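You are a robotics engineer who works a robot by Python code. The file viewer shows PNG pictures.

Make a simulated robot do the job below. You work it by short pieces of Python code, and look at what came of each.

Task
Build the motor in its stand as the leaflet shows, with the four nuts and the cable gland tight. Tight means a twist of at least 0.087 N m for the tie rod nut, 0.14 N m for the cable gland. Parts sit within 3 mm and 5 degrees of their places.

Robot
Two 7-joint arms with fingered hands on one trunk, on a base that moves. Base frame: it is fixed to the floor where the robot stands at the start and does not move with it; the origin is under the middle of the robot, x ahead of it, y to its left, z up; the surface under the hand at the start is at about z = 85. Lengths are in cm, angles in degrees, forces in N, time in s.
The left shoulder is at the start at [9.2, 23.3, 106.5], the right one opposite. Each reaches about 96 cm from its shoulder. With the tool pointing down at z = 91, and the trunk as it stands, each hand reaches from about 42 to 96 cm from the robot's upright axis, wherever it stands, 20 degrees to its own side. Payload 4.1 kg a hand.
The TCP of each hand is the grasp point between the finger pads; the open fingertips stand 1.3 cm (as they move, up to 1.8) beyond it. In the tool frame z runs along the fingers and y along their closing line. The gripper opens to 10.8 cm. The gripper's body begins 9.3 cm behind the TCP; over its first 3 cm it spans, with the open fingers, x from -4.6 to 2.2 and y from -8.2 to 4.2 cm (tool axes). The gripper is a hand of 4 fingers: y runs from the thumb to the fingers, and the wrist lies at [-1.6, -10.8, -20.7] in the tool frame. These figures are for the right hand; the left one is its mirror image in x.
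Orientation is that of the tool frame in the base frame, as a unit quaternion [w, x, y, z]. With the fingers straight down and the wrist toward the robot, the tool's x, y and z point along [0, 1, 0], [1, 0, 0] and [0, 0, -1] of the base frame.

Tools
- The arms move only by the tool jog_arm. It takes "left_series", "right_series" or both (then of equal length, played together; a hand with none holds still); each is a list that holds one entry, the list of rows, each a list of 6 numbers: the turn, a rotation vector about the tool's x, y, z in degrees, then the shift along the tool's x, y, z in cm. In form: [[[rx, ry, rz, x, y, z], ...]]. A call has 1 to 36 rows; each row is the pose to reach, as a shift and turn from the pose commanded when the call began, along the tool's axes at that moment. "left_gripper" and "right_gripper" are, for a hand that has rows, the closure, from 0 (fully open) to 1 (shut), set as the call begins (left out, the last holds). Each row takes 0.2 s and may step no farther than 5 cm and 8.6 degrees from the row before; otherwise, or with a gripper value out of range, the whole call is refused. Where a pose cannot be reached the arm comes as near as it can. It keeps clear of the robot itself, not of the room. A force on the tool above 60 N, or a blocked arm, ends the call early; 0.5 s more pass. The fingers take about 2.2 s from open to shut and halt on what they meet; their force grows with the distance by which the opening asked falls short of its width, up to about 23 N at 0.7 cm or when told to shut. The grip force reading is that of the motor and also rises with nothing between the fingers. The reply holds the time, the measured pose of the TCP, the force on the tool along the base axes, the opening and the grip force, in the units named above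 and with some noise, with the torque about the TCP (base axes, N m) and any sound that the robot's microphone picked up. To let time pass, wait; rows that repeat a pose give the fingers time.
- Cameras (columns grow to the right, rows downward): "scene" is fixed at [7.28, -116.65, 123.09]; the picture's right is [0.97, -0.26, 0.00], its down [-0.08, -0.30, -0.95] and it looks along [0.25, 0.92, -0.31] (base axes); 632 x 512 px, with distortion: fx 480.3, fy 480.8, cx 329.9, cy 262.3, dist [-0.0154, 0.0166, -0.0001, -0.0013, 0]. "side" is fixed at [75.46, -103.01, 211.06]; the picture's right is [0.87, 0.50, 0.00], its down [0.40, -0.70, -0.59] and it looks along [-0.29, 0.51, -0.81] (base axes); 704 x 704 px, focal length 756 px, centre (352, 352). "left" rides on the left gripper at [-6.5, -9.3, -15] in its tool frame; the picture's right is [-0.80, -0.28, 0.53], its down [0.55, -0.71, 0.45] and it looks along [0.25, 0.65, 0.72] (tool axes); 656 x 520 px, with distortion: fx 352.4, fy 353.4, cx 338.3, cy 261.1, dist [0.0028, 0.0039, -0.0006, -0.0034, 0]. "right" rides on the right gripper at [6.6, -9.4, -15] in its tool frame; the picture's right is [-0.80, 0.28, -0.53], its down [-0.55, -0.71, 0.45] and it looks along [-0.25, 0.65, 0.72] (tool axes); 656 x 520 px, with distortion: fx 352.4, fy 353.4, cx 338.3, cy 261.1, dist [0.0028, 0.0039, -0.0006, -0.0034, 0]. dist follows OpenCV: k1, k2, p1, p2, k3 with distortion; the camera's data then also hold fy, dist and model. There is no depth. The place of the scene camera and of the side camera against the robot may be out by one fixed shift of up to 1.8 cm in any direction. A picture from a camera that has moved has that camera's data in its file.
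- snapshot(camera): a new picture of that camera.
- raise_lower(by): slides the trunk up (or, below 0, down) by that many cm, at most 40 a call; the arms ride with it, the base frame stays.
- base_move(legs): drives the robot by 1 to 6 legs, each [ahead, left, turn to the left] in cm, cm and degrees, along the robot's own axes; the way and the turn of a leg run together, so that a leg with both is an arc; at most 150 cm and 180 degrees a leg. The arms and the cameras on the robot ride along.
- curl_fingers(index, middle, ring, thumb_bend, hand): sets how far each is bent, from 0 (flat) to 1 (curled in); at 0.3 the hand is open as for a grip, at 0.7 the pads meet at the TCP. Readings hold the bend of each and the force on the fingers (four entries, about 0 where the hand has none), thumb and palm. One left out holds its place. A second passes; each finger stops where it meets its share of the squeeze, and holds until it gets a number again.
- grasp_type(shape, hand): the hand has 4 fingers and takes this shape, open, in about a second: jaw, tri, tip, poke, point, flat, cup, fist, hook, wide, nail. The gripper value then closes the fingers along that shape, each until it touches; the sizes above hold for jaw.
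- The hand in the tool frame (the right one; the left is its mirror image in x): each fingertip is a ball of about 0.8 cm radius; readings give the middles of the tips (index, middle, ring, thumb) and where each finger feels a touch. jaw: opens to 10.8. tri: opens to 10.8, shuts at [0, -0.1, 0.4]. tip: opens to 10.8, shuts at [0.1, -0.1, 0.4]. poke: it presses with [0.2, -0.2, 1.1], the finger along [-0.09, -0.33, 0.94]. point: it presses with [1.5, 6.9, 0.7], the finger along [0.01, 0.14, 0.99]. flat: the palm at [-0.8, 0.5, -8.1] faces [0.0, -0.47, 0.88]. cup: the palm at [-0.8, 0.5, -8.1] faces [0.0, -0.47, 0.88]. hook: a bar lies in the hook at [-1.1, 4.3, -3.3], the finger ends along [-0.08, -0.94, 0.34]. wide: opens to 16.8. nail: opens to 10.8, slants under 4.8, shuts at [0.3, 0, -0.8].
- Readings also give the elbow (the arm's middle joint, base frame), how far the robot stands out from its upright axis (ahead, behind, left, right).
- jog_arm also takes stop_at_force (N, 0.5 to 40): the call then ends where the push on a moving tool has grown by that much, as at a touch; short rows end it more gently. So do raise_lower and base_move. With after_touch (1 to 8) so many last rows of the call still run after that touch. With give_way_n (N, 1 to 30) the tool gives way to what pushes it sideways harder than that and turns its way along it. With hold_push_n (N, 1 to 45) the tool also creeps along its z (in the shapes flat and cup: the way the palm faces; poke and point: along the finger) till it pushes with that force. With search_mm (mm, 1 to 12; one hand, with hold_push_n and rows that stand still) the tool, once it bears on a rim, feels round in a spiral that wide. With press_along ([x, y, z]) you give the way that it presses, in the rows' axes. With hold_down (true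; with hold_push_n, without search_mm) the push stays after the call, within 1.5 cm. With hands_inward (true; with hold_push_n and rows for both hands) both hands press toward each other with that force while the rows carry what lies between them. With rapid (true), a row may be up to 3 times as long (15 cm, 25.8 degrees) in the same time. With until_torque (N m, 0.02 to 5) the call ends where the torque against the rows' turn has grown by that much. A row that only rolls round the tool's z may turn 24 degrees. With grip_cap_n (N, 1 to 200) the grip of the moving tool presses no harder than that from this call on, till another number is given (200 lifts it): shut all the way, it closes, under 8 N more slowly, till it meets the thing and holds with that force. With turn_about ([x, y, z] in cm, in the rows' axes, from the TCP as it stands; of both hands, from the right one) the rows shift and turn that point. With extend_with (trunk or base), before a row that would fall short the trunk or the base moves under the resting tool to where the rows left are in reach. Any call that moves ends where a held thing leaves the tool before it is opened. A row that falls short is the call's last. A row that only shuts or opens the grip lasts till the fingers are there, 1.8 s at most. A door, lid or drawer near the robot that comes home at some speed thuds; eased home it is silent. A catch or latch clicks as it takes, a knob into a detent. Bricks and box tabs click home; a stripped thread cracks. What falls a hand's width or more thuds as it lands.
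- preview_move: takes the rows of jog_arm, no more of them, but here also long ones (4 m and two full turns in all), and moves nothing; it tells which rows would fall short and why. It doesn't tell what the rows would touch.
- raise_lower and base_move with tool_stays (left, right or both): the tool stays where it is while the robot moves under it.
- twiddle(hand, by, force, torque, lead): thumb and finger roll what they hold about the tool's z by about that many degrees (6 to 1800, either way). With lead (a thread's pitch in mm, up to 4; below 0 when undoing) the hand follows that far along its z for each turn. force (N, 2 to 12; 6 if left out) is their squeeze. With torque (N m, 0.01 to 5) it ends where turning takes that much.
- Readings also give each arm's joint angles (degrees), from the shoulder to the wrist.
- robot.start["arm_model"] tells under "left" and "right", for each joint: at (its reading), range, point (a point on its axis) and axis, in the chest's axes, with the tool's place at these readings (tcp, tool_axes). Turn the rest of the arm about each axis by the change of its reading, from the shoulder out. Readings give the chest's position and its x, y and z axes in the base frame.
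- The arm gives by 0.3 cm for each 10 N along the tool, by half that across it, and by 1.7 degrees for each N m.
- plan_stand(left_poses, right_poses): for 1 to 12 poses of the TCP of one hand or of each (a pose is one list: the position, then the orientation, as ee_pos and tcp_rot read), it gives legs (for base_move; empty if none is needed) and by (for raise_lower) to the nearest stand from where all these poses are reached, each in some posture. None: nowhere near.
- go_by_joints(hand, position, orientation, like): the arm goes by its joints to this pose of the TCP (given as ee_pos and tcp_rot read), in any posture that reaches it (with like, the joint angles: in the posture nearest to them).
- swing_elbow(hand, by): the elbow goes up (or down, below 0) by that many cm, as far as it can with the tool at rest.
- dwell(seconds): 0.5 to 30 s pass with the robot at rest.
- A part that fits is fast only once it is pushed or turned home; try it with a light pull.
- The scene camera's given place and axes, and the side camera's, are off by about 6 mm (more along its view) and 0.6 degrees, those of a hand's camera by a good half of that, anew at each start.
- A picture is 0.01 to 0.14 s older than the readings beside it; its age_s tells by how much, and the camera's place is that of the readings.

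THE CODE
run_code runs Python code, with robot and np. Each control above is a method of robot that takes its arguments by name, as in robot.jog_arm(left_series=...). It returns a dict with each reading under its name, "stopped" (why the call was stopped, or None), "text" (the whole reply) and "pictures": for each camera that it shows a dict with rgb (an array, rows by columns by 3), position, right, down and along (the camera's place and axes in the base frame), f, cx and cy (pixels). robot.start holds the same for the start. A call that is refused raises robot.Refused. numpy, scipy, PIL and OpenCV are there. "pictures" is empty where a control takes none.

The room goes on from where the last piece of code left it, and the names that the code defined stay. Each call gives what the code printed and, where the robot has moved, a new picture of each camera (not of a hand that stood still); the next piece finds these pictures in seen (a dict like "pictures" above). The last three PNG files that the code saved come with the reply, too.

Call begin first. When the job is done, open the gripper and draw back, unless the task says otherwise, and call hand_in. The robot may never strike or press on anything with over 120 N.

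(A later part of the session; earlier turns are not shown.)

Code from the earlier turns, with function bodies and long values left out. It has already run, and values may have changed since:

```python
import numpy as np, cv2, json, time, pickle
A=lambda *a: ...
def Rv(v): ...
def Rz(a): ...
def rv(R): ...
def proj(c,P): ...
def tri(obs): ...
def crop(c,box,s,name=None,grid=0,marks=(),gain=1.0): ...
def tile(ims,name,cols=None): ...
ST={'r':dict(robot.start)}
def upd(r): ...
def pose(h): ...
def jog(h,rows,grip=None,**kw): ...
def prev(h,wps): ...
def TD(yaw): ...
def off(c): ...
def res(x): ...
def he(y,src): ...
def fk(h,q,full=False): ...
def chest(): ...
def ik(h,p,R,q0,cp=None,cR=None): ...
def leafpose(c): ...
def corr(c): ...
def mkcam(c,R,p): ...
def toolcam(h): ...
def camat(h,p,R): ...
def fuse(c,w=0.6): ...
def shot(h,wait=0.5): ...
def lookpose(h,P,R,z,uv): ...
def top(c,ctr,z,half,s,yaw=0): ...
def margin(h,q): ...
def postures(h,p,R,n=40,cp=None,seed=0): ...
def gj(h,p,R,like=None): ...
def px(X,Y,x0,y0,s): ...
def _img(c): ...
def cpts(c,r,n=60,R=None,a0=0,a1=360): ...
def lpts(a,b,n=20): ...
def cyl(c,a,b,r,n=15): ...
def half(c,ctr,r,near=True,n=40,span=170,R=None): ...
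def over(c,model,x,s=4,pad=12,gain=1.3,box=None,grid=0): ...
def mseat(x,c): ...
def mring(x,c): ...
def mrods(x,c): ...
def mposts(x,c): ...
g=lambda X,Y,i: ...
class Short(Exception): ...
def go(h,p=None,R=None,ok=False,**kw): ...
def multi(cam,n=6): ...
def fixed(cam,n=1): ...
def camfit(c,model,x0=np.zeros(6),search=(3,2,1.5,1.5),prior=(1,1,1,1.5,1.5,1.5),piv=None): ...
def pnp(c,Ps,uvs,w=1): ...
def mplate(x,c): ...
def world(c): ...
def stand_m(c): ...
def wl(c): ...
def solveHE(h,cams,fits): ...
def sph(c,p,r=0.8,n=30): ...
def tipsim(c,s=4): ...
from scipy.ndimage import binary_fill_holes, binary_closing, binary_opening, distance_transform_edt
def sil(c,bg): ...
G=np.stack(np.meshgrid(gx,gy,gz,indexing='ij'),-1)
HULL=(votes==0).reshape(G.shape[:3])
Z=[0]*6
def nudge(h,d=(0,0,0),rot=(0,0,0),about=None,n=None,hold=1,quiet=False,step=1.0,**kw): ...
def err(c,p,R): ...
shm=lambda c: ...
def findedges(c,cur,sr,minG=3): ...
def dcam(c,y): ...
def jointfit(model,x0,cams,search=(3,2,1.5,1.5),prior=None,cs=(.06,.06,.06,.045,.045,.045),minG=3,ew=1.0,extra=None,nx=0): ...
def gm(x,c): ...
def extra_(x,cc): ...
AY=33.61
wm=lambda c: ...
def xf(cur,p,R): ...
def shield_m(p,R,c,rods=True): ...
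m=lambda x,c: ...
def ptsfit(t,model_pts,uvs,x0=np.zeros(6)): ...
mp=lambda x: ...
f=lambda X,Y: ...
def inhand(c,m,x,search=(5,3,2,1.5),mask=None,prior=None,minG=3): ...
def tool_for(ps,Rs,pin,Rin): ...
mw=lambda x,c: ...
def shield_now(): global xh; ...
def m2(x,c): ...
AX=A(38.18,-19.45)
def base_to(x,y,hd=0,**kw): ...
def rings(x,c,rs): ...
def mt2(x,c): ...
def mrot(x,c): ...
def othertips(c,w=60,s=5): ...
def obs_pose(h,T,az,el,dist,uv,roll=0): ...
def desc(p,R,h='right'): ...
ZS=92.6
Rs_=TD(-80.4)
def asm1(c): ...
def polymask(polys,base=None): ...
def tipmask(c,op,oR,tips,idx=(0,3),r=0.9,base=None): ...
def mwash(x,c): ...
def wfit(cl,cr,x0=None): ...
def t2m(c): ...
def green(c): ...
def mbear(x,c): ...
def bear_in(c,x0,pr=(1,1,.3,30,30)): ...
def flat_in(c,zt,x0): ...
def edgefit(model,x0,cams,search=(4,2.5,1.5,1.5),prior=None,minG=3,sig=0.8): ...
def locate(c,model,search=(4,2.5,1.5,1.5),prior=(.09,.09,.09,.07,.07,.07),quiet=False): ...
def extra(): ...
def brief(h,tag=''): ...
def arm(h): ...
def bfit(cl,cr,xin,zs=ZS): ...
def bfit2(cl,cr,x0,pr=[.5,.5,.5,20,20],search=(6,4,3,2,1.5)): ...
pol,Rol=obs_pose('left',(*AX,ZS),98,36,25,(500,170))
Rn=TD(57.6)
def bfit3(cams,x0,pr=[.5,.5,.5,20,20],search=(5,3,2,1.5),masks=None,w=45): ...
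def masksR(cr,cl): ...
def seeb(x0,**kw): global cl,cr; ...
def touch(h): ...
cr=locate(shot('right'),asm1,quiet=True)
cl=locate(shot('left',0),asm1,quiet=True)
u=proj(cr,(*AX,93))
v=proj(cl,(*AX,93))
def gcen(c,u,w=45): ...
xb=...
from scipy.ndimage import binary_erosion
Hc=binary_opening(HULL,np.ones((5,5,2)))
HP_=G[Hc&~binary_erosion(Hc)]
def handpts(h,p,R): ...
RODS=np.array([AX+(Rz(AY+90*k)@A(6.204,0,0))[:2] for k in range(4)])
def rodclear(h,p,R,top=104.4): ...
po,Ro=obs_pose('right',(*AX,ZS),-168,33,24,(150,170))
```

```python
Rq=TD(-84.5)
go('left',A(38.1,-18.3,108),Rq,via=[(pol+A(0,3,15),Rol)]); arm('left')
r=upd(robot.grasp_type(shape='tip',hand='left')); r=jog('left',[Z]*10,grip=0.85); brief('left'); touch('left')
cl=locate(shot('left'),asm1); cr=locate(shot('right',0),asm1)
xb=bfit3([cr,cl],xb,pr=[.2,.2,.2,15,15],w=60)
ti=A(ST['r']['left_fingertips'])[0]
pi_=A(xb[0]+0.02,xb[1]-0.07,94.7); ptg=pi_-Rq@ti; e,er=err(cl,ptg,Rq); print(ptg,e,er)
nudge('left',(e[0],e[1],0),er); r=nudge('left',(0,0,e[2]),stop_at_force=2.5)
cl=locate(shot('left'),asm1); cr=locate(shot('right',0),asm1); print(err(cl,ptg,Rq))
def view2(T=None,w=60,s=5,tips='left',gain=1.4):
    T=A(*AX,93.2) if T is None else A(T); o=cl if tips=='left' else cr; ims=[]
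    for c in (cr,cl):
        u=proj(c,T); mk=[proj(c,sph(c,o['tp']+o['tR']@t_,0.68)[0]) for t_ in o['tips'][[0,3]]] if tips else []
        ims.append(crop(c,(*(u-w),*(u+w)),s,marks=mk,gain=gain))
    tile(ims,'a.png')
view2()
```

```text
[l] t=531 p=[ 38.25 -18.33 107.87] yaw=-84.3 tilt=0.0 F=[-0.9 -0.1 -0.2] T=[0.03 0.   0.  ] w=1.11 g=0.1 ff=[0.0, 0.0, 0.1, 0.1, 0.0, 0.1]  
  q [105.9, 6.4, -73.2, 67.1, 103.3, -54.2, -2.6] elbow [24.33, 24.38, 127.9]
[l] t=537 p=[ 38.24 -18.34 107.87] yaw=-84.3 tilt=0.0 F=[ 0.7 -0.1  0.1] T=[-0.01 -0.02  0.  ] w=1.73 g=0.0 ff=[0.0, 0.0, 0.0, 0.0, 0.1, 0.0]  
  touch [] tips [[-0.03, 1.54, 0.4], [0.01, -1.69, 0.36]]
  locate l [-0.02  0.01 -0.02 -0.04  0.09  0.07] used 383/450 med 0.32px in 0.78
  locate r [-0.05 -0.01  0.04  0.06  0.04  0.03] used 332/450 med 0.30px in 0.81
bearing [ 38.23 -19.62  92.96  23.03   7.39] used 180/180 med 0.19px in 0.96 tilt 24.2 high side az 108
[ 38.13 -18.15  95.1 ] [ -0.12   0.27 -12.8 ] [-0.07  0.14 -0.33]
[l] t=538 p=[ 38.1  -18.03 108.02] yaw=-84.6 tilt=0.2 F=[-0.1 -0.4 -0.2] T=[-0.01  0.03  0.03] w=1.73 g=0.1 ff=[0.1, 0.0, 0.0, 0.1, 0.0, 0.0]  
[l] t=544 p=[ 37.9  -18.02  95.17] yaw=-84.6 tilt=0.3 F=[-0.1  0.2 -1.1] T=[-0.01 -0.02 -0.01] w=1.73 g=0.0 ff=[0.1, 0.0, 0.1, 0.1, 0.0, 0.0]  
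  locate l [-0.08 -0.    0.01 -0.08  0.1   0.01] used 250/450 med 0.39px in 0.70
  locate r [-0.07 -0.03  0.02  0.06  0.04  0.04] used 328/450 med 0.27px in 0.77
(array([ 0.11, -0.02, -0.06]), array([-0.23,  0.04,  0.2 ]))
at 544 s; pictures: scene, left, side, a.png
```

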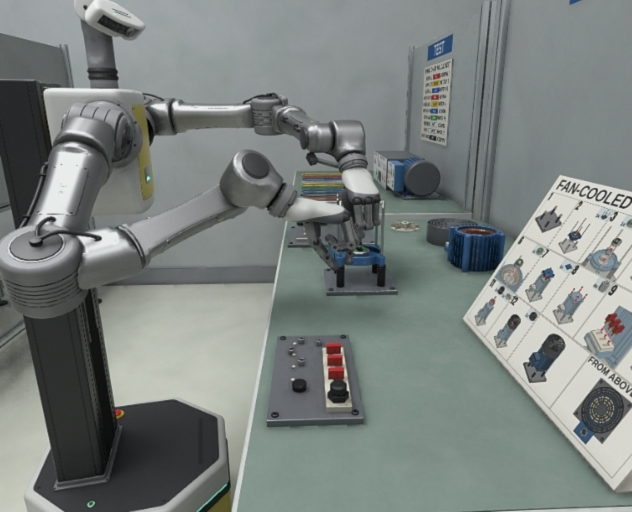

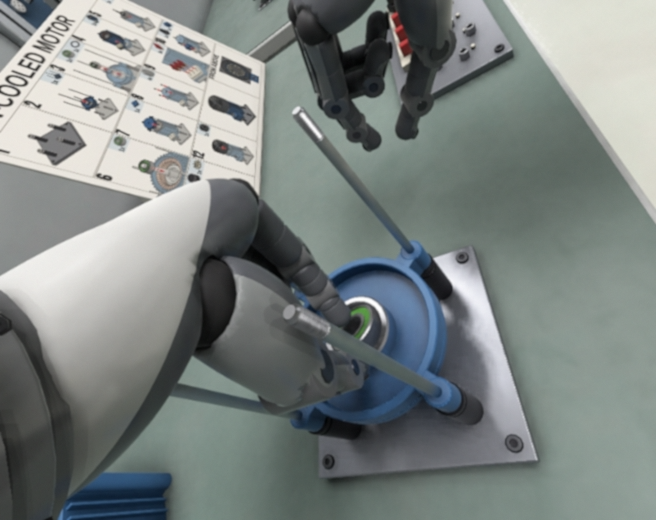

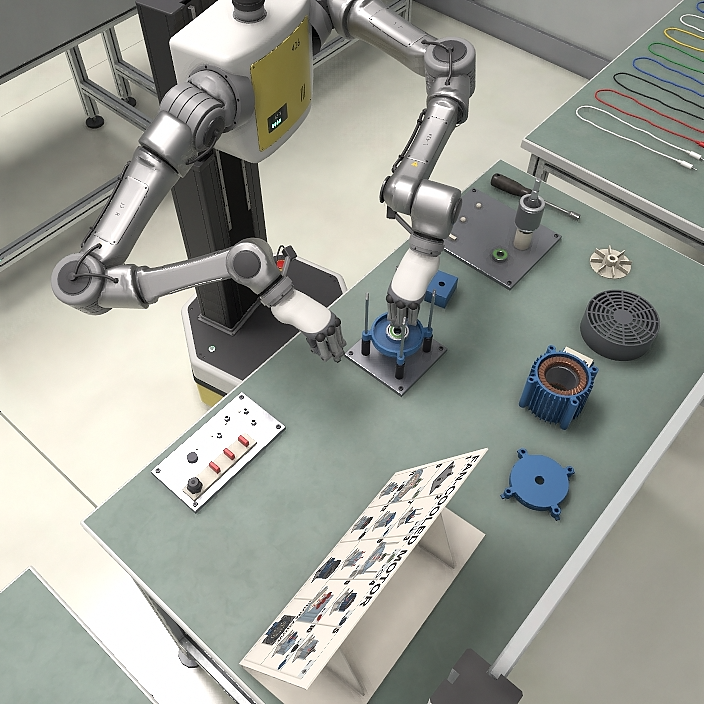

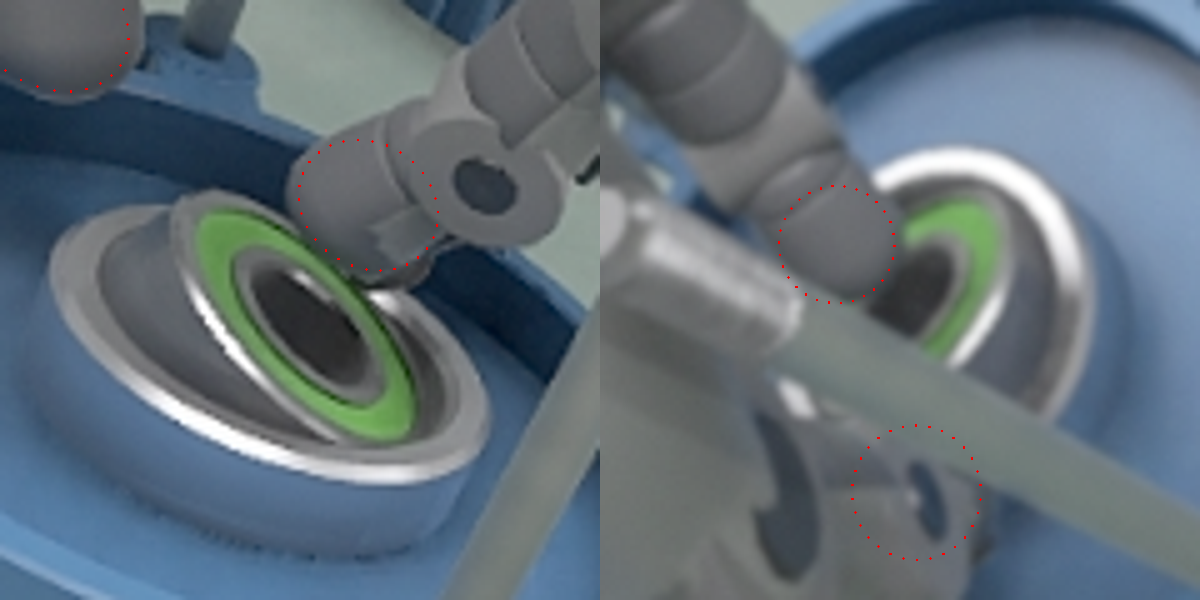

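```python
nudge('left',(0.11,0.03,-0.7),step=0.3)
r=nudge('left',(0,0,-1.0),step=0.07,stop_at_force=2); touch('left')
cl=locate(shot('left'),asm1,quiet=True); cr=locate(shot('right',0),asm1,quiet=True); print(cl['tp'],[cl['tp']+cl['tR']@t_ for t_ in cl['tips'][[0,3]]])
view2()
```

```text
[l] t=545 p=[ 38.1  -18.21  94.51] yaw=-84.6 tilt=0.2 F=[0.6 0.5 0.9] T=[0.02 0.   0.01] w=1.73 g=0.0 ff=[0.0, 0.0, 0.0, 0.0, 0.0, 0.0]  
[l] t=548 p=[ 38.03 -18.03  93.43] yaw=-84.6 tilt=0.2 F=[ 1.1 -0.2  0.9] T=[-0.09 -0.01  0.03] w=1.83 g=0.0 ff=[2.1, 0.0, 0.0, 0.0, 0.0, 0.0]  
  touch [' [[-0.35, 1.7, 0.71], -, -, -]'] tips [[-0.03, 1.54, 0.4], [0.01, -1.69, 0.36]]
[ 38.14 -18.06  93.58] [array([ 38.28, -19.57,  93.08]), array([ 37.99, -16.37,  93.23])]
at 549 s; pictures: scene, left, side, a.png
```

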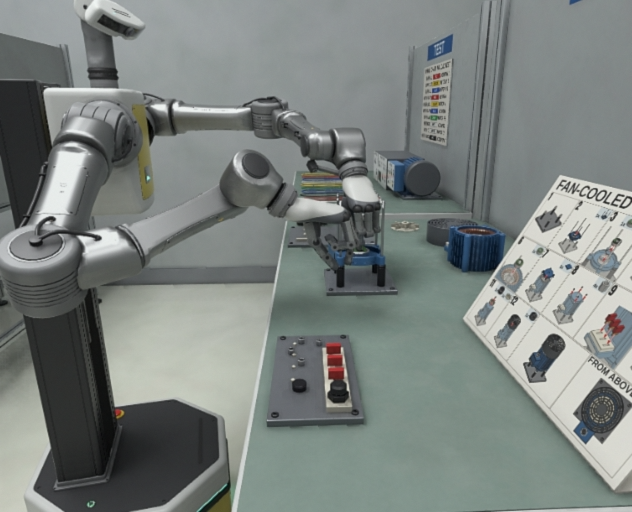

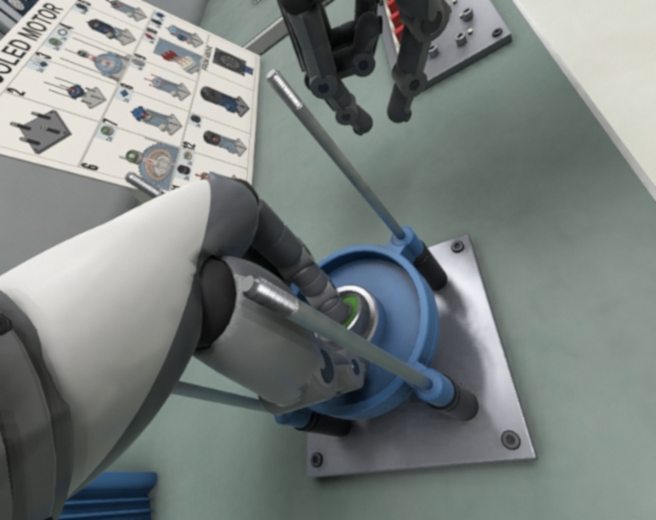

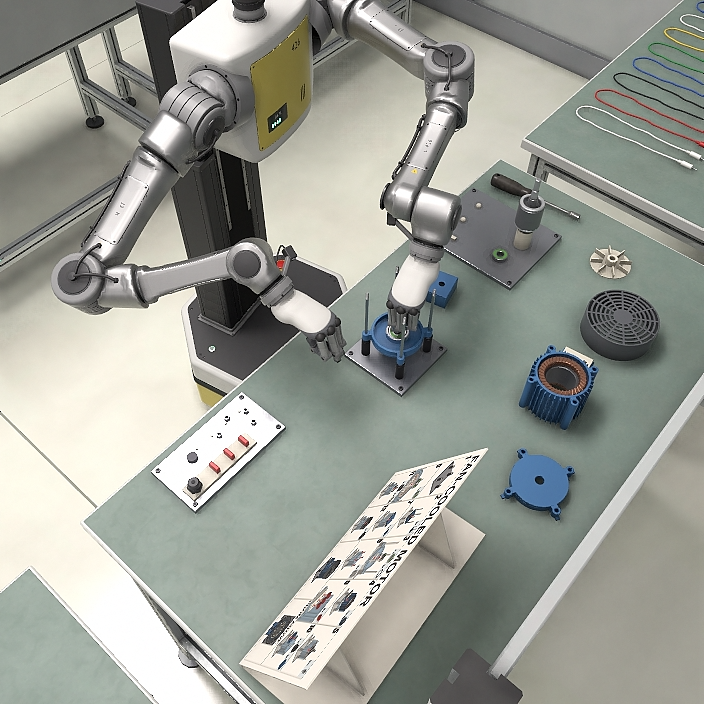

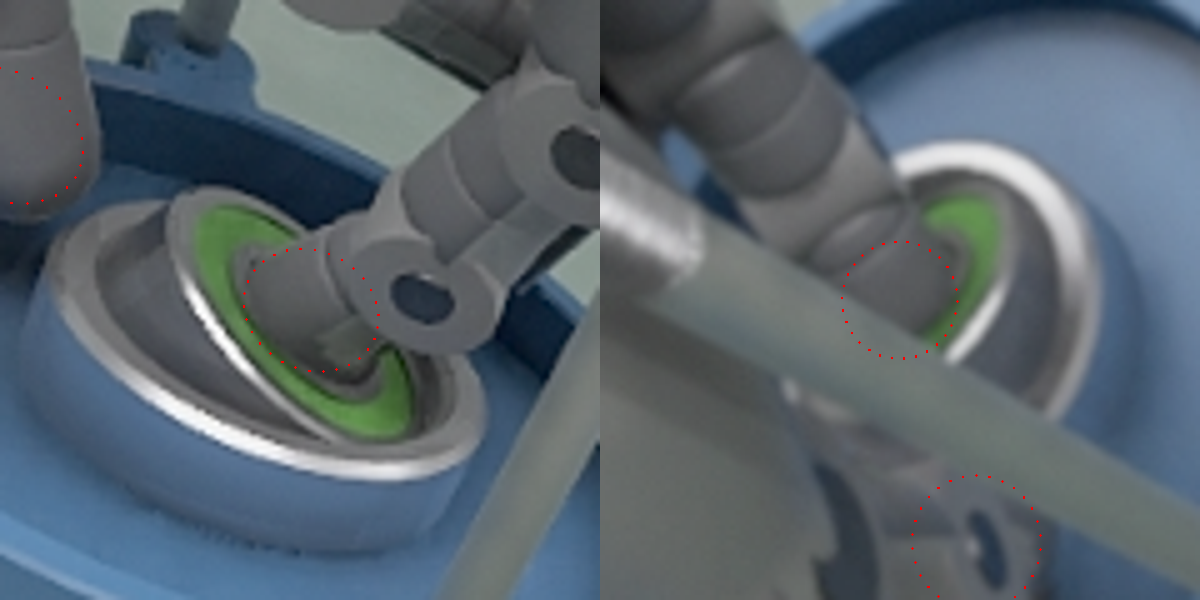

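```python
nudge('left',(0.02,0,0.12))
r=jog('left',[Z]*10,grip=1.0,grip_cap_n=7); brief('left'); touch('left')
def masksL(cr,cl):
    op,oR,tips=cl['tp'],cl['tR'],cl['tips']
    ml=tipmask(cl,op,oR,tips,r=.85,base=polymask([[(0,520),(0,270),(300,290),(335,320),(365,350),(440,390),(440,520)]]))
    mr=polymask([proj(cr,sph(cr,op+oR@(tips[0]+A(0,dy,dz)),0.85)[0]) for dy,dz in ((0,0),(0.6,-.5),(1.2,-1))],tipmask(cr,op,oR,tips,r=.85))
    return [mr,ml]
def seebL(x0,w=60,**kw):
    global cr,cl
    cl=locate(shot('left'),asm1,quiet=True); cr=locate(shot('right',0),asm1,quiet=True)
    x=bfit3([cr,cl],x0,masks=masksL(cr,cl),w=w,**kw); print('   in hand',cl['tR'].T@(x[:3]-cl['tp']),'tcp',cl['tp']); return x
xb=seebL(xb,pr=[.15,.15,.15,15,15])
```

```text
[l] t=549 p=[ 38.02 -18.01  93.46] yaw=-84.6 tilt=0.2 F=[1.6 1.8 2.3] T=[-0.05  0.03  0.  ] w=1.59 g=0.1 ff=[2.9, 0.0, 0.1, 0.0, 0.0, 0.1]  
[l] t=553 p=[ 38.08 -18.11  93.77] yaw=-84.6 tilt=0.3 F=[ 2.1 -1.1  3.3] T=[-0.02  0.04  0.03] w=0.99 g=6.9 ff=[6.0, 0.0, 0.0, 0.0, 5.3, 0.1]  
  touch [' [[-0.25, 0.49, 0.32], -, -, [-0.01, -0.47, 0.47]]'] tips [[-0.14, 0.95, 0.26], [-0.12, -0.97, 0.19]]
bearing [ 38.28 -19.66  92.92   6.5   15.14] used 48/180 med 0.32px in 0.60 tilt 16.5 high side az 157
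   in hand [-0.01  1.54  0.73] tcp [ 38.15 -18.12  93.65]
at 553 s; pictures: scene, left, side, a.png
```

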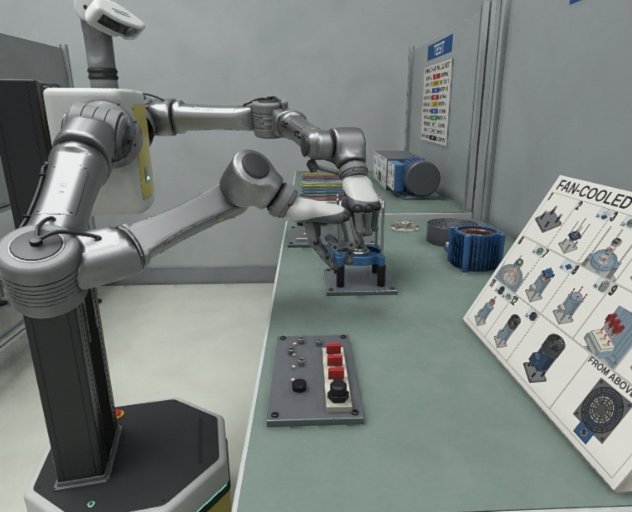

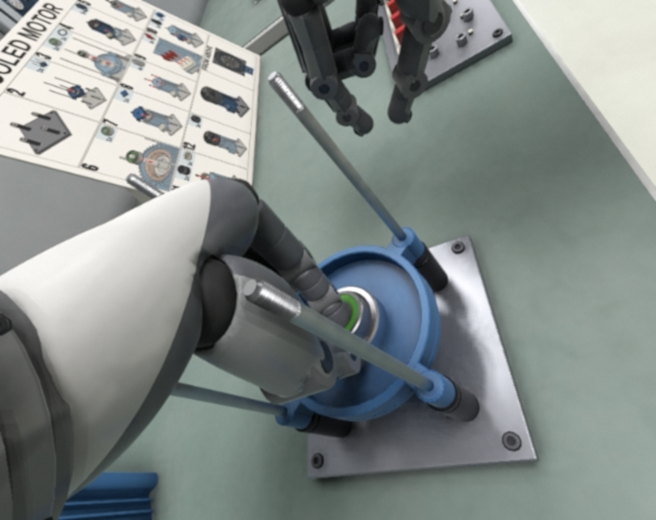

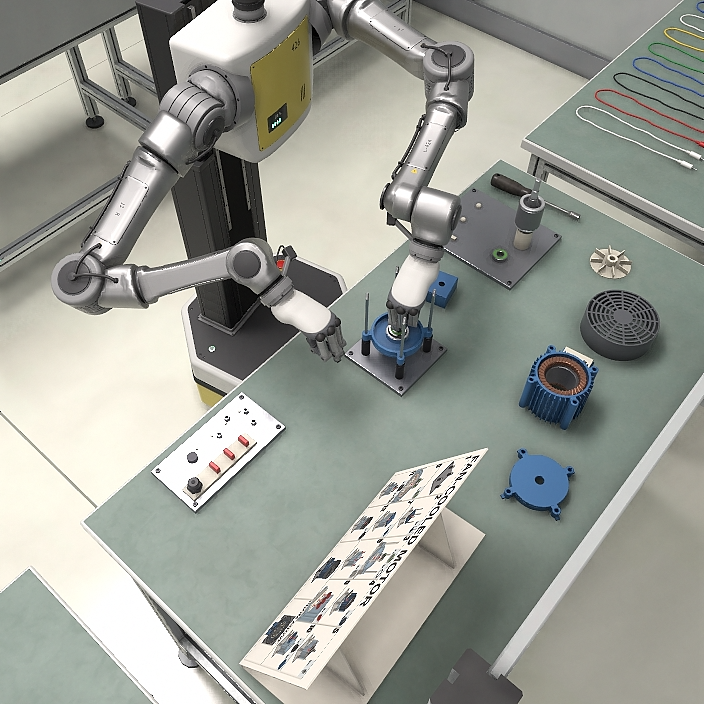

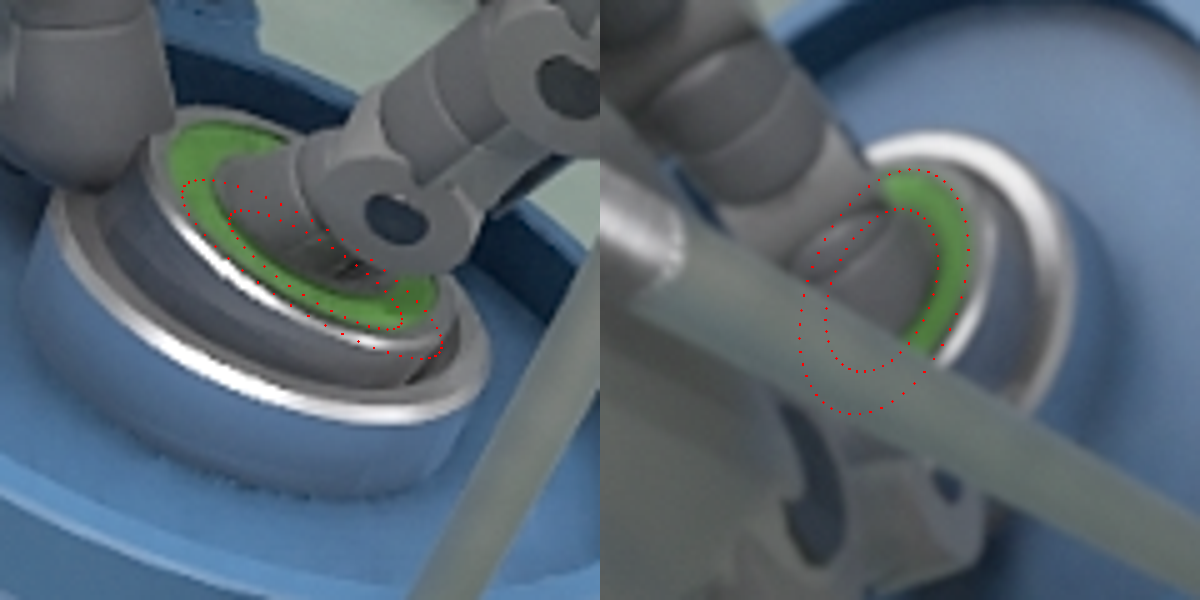

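```python
import inspect
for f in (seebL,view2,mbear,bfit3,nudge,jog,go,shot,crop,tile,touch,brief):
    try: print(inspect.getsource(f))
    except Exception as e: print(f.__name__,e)
import subprocess;print(subprocess.run('date -u; ls /workdir/runs/start0',shell=True,capture_output=True,text=True).stdout)
```

```text
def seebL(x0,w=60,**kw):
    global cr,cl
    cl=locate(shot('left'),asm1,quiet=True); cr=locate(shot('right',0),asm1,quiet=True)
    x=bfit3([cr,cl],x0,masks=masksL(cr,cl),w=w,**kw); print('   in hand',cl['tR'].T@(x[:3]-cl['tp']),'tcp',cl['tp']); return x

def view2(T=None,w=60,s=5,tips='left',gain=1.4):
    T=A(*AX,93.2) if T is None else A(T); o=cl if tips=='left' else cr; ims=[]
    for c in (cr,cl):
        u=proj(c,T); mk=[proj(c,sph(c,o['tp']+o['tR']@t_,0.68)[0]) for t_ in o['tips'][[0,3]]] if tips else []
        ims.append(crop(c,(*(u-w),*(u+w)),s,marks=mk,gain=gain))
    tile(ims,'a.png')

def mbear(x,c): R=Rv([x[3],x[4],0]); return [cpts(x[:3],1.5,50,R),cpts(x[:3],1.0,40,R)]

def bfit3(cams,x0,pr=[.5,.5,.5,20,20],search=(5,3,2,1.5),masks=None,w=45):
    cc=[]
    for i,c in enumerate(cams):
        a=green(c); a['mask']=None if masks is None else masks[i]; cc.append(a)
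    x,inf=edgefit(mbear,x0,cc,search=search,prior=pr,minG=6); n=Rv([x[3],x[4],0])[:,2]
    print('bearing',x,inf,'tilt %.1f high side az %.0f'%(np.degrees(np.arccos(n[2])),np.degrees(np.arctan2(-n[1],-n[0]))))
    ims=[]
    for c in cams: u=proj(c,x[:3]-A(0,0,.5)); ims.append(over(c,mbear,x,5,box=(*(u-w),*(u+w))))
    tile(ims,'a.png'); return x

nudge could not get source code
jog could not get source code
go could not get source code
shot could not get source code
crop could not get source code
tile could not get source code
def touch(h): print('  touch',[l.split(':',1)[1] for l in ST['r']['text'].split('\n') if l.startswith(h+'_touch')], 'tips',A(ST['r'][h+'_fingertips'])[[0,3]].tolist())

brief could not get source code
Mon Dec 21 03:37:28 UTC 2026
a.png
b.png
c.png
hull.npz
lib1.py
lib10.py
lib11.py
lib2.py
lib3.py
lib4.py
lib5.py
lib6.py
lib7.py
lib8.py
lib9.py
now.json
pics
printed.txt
at 553 s; pictures: none, as the robot has not moved
```

```python
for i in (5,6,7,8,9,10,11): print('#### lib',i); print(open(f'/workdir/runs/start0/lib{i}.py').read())
x=seebL([38.2,-19.3,93.45,8,0]); touch('left'); brief('left')
```

```text
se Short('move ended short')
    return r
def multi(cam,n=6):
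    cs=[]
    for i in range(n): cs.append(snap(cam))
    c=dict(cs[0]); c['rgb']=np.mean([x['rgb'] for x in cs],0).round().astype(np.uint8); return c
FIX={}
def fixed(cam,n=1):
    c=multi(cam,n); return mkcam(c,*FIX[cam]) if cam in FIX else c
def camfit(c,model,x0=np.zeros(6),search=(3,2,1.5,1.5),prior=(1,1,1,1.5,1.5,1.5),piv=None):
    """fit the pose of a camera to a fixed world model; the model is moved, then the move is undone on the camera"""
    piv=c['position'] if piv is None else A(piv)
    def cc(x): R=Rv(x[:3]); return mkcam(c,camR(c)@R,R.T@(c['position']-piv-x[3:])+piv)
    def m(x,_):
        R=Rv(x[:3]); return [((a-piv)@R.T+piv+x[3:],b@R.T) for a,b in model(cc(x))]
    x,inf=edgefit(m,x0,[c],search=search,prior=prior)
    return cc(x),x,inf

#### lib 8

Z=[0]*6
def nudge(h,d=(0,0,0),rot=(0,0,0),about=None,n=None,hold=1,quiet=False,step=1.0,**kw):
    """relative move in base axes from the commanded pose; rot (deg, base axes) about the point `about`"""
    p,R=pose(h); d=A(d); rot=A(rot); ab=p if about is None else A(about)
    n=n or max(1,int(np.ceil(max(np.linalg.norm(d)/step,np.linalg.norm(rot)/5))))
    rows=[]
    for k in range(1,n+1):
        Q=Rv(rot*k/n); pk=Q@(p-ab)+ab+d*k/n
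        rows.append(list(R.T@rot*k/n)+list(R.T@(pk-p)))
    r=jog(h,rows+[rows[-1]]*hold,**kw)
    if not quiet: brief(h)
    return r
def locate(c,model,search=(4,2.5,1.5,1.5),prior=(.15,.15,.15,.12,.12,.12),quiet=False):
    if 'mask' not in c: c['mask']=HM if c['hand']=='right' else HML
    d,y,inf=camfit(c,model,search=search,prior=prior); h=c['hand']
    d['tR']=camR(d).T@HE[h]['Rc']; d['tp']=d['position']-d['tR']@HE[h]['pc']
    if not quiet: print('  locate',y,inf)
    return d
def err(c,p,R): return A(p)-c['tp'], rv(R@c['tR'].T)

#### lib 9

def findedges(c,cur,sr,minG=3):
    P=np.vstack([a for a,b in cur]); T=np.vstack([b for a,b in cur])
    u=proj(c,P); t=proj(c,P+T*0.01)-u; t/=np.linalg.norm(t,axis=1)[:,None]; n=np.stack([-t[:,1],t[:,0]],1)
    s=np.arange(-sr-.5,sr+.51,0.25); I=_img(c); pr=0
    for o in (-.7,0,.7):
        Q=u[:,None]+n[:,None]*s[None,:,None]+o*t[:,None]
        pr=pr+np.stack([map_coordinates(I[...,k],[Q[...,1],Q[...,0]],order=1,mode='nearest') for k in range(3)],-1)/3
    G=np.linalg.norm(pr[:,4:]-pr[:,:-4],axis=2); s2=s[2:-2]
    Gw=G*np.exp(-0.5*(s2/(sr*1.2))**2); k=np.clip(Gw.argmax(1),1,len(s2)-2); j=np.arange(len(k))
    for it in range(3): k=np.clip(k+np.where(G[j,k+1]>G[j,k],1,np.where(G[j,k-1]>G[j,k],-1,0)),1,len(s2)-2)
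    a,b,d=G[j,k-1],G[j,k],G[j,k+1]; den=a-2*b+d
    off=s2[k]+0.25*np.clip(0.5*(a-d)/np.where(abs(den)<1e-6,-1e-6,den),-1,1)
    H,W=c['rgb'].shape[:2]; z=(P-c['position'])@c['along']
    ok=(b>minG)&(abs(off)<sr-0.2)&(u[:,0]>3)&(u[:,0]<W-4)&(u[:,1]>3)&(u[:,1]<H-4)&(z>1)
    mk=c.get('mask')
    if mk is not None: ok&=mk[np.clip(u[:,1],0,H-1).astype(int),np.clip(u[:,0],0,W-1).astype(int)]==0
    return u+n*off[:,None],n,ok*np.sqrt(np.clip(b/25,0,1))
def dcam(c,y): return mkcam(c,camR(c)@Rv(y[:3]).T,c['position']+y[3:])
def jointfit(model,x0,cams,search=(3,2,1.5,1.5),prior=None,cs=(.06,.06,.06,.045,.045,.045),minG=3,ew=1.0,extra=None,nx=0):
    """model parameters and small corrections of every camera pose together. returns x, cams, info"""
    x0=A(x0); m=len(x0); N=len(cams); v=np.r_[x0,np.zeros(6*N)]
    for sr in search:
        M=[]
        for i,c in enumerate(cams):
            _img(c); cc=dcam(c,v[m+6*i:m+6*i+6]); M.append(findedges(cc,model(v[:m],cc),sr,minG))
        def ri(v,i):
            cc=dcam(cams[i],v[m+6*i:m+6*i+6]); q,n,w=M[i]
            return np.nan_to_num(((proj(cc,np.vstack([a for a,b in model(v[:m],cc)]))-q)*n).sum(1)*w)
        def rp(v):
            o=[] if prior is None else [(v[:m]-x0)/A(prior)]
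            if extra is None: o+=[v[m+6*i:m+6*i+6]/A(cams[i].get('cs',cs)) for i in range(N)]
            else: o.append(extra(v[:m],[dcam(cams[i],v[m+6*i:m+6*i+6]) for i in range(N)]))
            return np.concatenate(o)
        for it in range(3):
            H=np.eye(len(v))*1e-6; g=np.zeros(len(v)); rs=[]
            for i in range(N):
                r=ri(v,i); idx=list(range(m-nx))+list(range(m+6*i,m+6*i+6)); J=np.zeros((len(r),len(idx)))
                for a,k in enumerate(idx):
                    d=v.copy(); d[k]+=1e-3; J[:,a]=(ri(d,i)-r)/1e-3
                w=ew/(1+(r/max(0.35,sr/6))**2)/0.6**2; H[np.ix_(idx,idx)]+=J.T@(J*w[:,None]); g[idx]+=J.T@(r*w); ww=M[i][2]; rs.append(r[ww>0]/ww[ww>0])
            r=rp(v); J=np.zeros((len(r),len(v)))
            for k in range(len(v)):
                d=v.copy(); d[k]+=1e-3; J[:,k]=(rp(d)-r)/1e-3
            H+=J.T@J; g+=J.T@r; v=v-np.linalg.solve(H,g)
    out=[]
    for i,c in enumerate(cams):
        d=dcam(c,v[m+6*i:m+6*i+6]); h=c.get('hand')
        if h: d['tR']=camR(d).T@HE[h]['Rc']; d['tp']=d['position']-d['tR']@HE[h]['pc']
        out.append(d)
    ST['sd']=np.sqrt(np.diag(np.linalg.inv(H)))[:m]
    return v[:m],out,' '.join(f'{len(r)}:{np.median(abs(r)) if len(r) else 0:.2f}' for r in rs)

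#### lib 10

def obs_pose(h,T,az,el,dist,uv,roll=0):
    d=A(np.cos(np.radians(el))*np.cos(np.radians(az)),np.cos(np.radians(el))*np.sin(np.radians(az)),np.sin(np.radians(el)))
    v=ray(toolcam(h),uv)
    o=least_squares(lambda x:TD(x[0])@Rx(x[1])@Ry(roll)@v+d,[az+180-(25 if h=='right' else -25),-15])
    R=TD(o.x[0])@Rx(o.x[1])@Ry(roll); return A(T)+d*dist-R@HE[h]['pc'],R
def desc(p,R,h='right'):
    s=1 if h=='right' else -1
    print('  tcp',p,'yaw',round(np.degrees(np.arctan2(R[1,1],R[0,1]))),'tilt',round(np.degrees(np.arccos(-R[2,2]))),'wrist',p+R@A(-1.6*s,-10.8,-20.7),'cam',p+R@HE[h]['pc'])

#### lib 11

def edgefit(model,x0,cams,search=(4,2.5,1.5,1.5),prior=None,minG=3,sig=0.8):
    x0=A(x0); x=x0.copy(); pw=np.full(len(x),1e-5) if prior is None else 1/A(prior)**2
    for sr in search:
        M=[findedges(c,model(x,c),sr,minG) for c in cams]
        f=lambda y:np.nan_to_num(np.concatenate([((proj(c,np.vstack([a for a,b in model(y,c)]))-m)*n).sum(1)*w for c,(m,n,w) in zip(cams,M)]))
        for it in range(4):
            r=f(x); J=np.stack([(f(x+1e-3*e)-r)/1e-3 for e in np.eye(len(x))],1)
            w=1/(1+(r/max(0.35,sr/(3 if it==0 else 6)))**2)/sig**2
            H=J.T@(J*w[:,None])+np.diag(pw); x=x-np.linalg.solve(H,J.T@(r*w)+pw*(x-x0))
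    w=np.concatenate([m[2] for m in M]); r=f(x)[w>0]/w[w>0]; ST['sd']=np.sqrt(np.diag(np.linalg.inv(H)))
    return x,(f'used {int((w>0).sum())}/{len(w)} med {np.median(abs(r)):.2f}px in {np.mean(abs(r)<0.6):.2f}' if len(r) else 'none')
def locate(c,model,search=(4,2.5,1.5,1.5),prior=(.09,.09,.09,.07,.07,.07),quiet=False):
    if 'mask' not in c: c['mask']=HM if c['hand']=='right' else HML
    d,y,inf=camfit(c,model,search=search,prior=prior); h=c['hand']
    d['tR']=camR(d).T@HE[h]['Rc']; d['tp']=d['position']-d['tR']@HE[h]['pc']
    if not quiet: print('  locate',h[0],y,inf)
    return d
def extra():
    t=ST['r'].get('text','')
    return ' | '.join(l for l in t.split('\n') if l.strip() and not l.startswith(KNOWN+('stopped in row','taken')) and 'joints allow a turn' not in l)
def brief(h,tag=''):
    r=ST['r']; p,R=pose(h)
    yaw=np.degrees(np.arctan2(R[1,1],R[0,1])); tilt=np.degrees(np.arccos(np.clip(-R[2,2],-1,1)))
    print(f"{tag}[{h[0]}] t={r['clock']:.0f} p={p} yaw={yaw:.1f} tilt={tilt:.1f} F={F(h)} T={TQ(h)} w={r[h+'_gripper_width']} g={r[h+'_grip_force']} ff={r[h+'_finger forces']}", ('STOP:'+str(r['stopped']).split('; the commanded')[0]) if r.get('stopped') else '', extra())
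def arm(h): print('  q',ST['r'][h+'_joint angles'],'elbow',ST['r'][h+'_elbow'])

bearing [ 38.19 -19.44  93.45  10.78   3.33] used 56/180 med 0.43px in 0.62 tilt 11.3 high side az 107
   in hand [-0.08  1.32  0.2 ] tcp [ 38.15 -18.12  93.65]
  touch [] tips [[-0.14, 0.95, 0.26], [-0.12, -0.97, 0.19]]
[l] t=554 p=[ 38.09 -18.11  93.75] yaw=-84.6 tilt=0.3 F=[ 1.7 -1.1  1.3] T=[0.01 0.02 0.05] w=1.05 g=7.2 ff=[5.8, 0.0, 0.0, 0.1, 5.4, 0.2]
at 554 s; pictures: scene, side, a.png
```

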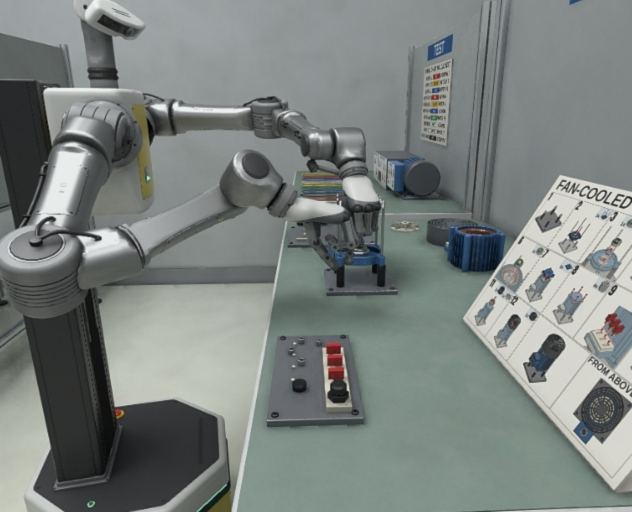

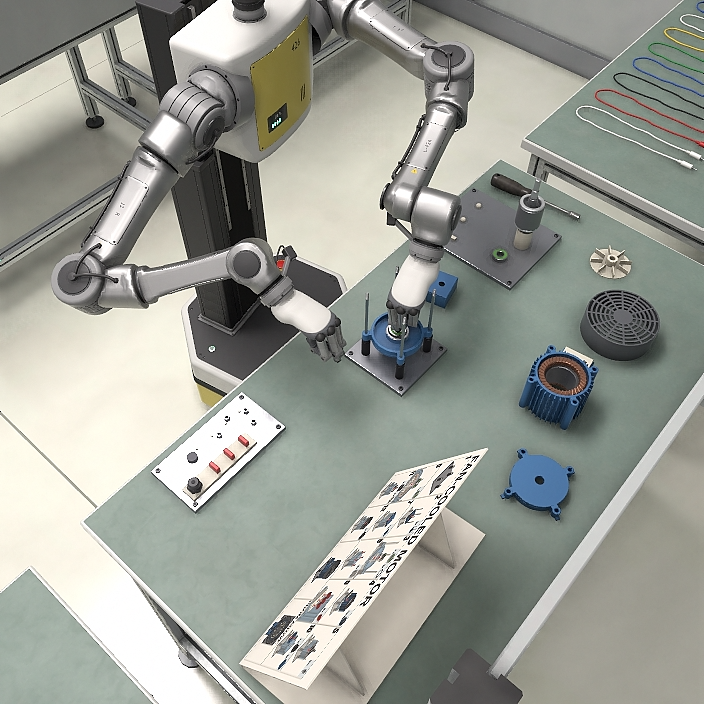

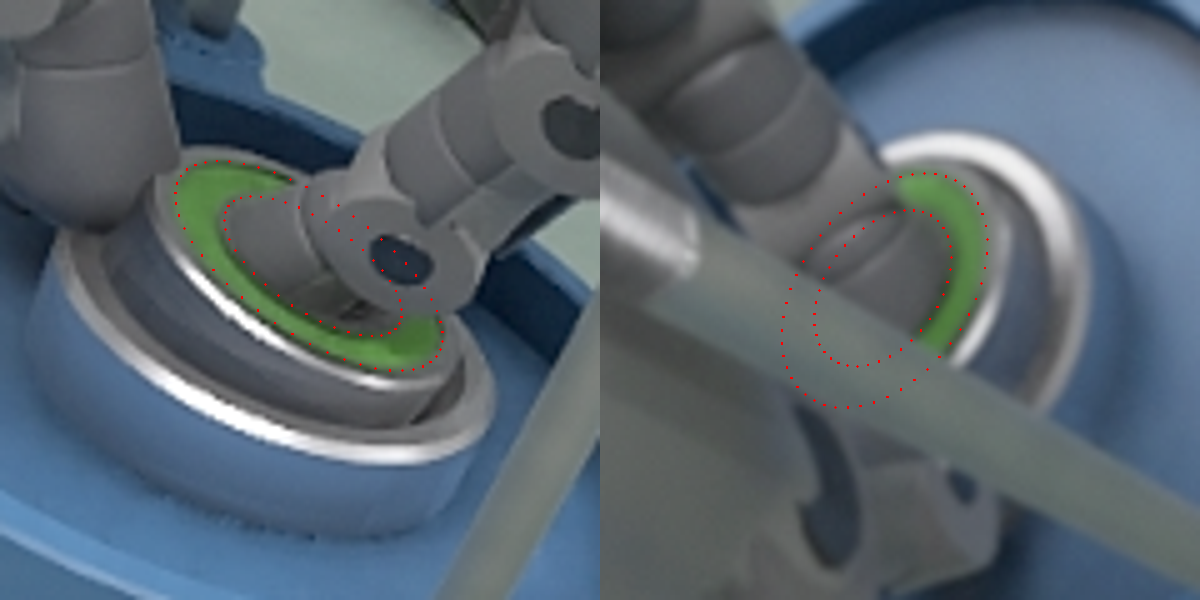

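```python
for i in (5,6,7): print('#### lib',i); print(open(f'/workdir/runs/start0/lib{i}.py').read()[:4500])
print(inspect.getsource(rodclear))
p,R=pose('left'); u=A(np.cos(np.radians(107)),np.sin(np.radians(107)),0); piv=A(*AX,92.7)+1.9*u
for f in (0,.5,1):
    Q=Rv(-A(x[3],x[4],0)*f); print(f,Q@(p-piv)+piv,rodclear('left',Q@(p-piv)+piv,Q@R))
```

```text
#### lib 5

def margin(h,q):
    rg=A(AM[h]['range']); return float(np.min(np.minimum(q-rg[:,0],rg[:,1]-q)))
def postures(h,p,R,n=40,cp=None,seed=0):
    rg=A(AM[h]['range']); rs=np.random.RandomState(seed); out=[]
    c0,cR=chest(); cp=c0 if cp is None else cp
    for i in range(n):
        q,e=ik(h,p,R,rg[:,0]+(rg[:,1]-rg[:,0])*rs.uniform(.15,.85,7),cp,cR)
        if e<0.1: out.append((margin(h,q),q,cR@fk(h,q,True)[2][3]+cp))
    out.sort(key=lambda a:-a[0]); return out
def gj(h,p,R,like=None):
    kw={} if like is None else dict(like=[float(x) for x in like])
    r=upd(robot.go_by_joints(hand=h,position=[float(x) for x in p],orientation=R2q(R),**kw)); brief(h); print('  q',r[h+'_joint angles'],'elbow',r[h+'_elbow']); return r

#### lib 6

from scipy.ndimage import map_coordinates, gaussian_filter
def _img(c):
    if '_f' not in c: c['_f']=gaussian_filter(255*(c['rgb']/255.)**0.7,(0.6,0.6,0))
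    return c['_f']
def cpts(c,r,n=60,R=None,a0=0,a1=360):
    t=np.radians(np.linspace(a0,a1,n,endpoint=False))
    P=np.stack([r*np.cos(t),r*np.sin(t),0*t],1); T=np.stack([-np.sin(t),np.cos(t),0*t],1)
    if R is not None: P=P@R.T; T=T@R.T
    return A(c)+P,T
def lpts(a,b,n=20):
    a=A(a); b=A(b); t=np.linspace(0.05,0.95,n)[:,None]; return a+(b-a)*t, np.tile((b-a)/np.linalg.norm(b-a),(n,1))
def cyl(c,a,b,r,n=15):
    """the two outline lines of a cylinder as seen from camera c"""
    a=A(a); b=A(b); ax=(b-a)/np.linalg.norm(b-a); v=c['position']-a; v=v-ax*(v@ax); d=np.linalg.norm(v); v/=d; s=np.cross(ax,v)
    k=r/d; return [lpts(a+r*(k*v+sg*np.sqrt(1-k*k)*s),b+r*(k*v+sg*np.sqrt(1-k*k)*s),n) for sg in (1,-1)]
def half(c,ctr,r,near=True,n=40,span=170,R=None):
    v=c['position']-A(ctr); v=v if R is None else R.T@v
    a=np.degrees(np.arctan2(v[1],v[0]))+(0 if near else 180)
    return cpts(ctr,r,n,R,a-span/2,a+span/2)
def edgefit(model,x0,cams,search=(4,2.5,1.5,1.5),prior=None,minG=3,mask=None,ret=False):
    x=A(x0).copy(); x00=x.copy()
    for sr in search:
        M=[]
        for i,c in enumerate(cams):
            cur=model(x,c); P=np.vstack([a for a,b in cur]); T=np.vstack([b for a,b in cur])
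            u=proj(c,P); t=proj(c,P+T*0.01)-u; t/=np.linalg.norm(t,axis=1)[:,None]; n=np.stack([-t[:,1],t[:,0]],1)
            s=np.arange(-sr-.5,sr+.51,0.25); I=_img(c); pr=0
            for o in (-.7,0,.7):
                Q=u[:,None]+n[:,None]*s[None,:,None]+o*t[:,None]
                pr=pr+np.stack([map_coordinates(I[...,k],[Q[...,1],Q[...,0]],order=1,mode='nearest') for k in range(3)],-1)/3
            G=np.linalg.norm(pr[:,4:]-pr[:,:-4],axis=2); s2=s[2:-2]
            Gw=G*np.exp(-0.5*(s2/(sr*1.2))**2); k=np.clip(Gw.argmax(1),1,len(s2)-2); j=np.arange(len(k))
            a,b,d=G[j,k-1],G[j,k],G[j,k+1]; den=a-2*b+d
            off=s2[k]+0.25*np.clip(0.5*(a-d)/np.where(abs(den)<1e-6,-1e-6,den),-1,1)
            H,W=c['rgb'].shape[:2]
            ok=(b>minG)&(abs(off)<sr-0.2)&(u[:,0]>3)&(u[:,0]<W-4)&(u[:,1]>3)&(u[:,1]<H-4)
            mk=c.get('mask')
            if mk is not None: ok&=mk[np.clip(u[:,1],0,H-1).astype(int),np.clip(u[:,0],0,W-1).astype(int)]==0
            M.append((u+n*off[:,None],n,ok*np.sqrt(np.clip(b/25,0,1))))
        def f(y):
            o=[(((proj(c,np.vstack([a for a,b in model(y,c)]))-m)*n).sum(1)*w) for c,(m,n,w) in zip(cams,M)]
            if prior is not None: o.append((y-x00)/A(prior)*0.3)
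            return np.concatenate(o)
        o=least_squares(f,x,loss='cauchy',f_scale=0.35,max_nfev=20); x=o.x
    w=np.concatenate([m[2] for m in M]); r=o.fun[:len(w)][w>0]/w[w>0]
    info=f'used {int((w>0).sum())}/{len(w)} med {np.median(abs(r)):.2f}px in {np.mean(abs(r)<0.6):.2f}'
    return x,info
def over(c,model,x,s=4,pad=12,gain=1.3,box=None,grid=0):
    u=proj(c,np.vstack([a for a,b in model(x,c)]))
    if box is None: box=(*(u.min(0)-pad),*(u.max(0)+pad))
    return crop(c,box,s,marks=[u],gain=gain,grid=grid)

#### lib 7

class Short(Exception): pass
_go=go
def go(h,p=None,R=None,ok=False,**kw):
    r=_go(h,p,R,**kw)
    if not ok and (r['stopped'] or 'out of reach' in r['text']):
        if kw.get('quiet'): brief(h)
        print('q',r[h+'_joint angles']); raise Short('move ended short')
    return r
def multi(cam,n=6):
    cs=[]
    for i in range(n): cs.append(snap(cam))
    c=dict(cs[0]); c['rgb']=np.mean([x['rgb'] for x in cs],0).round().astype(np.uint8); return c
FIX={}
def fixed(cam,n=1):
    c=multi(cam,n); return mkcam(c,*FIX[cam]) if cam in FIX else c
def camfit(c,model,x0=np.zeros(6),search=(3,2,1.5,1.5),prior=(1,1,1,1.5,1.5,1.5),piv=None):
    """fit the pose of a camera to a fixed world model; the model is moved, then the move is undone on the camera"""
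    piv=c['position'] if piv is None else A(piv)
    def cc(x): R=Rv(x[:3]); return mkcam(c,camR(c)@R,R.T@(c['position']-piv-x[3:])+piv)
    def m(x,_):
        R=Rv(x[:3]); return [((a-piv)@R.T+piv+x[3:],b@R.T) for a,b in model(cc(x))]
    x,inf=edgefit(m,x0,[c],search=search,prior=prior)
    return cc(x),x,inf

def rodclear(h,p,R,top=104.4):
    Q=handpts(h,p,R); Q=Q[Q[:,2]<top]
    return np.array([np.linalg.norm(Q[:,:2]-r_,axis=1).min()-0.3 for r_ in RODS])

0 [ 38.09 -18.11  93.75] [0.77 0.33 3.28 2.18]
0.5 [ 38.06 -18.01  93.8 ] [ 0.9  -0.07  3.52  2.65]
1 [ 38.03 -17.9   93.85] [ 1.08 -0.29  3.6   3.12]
at 554 s; pictures: none, as the robot has not moved
```

```python
Q1=Rv(-A(x[3],x[4],0)); p1=Q1@(p-piv)+piv; R1=Q1@R; a0=A(*AX,93)
for yw in (0,-5,-10,-15,-20,-25,-30):
    Q=Rz(yw); print(yw,rodclear('left',Q@(p1-a0)+a0,Q@R1), rodclear('left',Q@(p-a0)+a0,Q@R))
arm('left')
```

```text
0 [ 1.08 -0.29  3.6   3.12] [0.77 0.33 3.28 2.18]
-5 [0.81 0.08 3.47 3.12] [0.5  0.64 3.24 2.1 ]
-10 [0.51 0.52 3.37 2.97] [0.27 1.04 3.15 1.95]
-15 [0.26 0.85 3.24 2.84] [-0.07  1.45  3.    1.78]
-20 [-0.23  1.21  3.12  2.74] [-0.26  1.75  2.82  1.62]
-25 [-0.24  1.55  3.03  2.51] [-0.25  2.07  2.6   1.55]
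-30 [-0.29  1.77  2.96  2.29] [-0.24  2.37  2.4   1.44]
  q [95.3, 3.3, -82.4, 69.5, 94.9, -43.5, -1.2] elbow [25.03, 24.5, 119.95]
at 554 s; pictures: none, as the robot has not moved
```

```python
def path(h,wps,hold=1,quiet=False,ref=None,**kw):
    """waypoints given against the pose `ref` (measured), played from the commanded pose"""
    p0,R0=pose(h) if ref is None else ref
    rows=[list(rv(R0.T@R_))+list(R0.T@(A(p_)-p0)) for p_,R_ in wps]
    r=jog(h,rows+[rows[-1]]*hold,**kw)
    if not quiet: brief(h)
    return r
wps=[]
for f in np.linspace(0.125,1,8):
    Qa=Rv(-A(x[3],x[4],0)*f); Qb=Rz(-9*f)
    wps.append((Qb@(Qa@(p-piv)+piv-a0)+a0+A(0,0,0.1*min(1,3*f)),Qb@Qa@R))
path('left',wps,stop_at_force=8)
x=seebL([38.15,-19.25,93.85,0,0]); touch('left')
```

```text
[l] t=556 p=[ 38.22 -17.86  93.94] yaw=-93.8 tilt=11.4 F=[ 0.  -1.4  0.9] T=[ 0.01  0.03 -0.01] w=0.93 g=2.7 ff=[2.8, 0.1, 0.0, 0.0, 1.7, 0.0]  
bearing [ 38.13 -19.2   93.73   2.32   3.  ] used 49/180 med 0.38px in 0.65 tilt 3.8 high side az 142
   in hand [-0.13  1.26  0.3 ] tcp [ 38.33 -17.92  93.78]
  touch [] tips [[-0.07, 0.97, 0.4], [-0.09, -1.14, 0.23]]
at 556 s; pictures: scene, left, side, a.png
```

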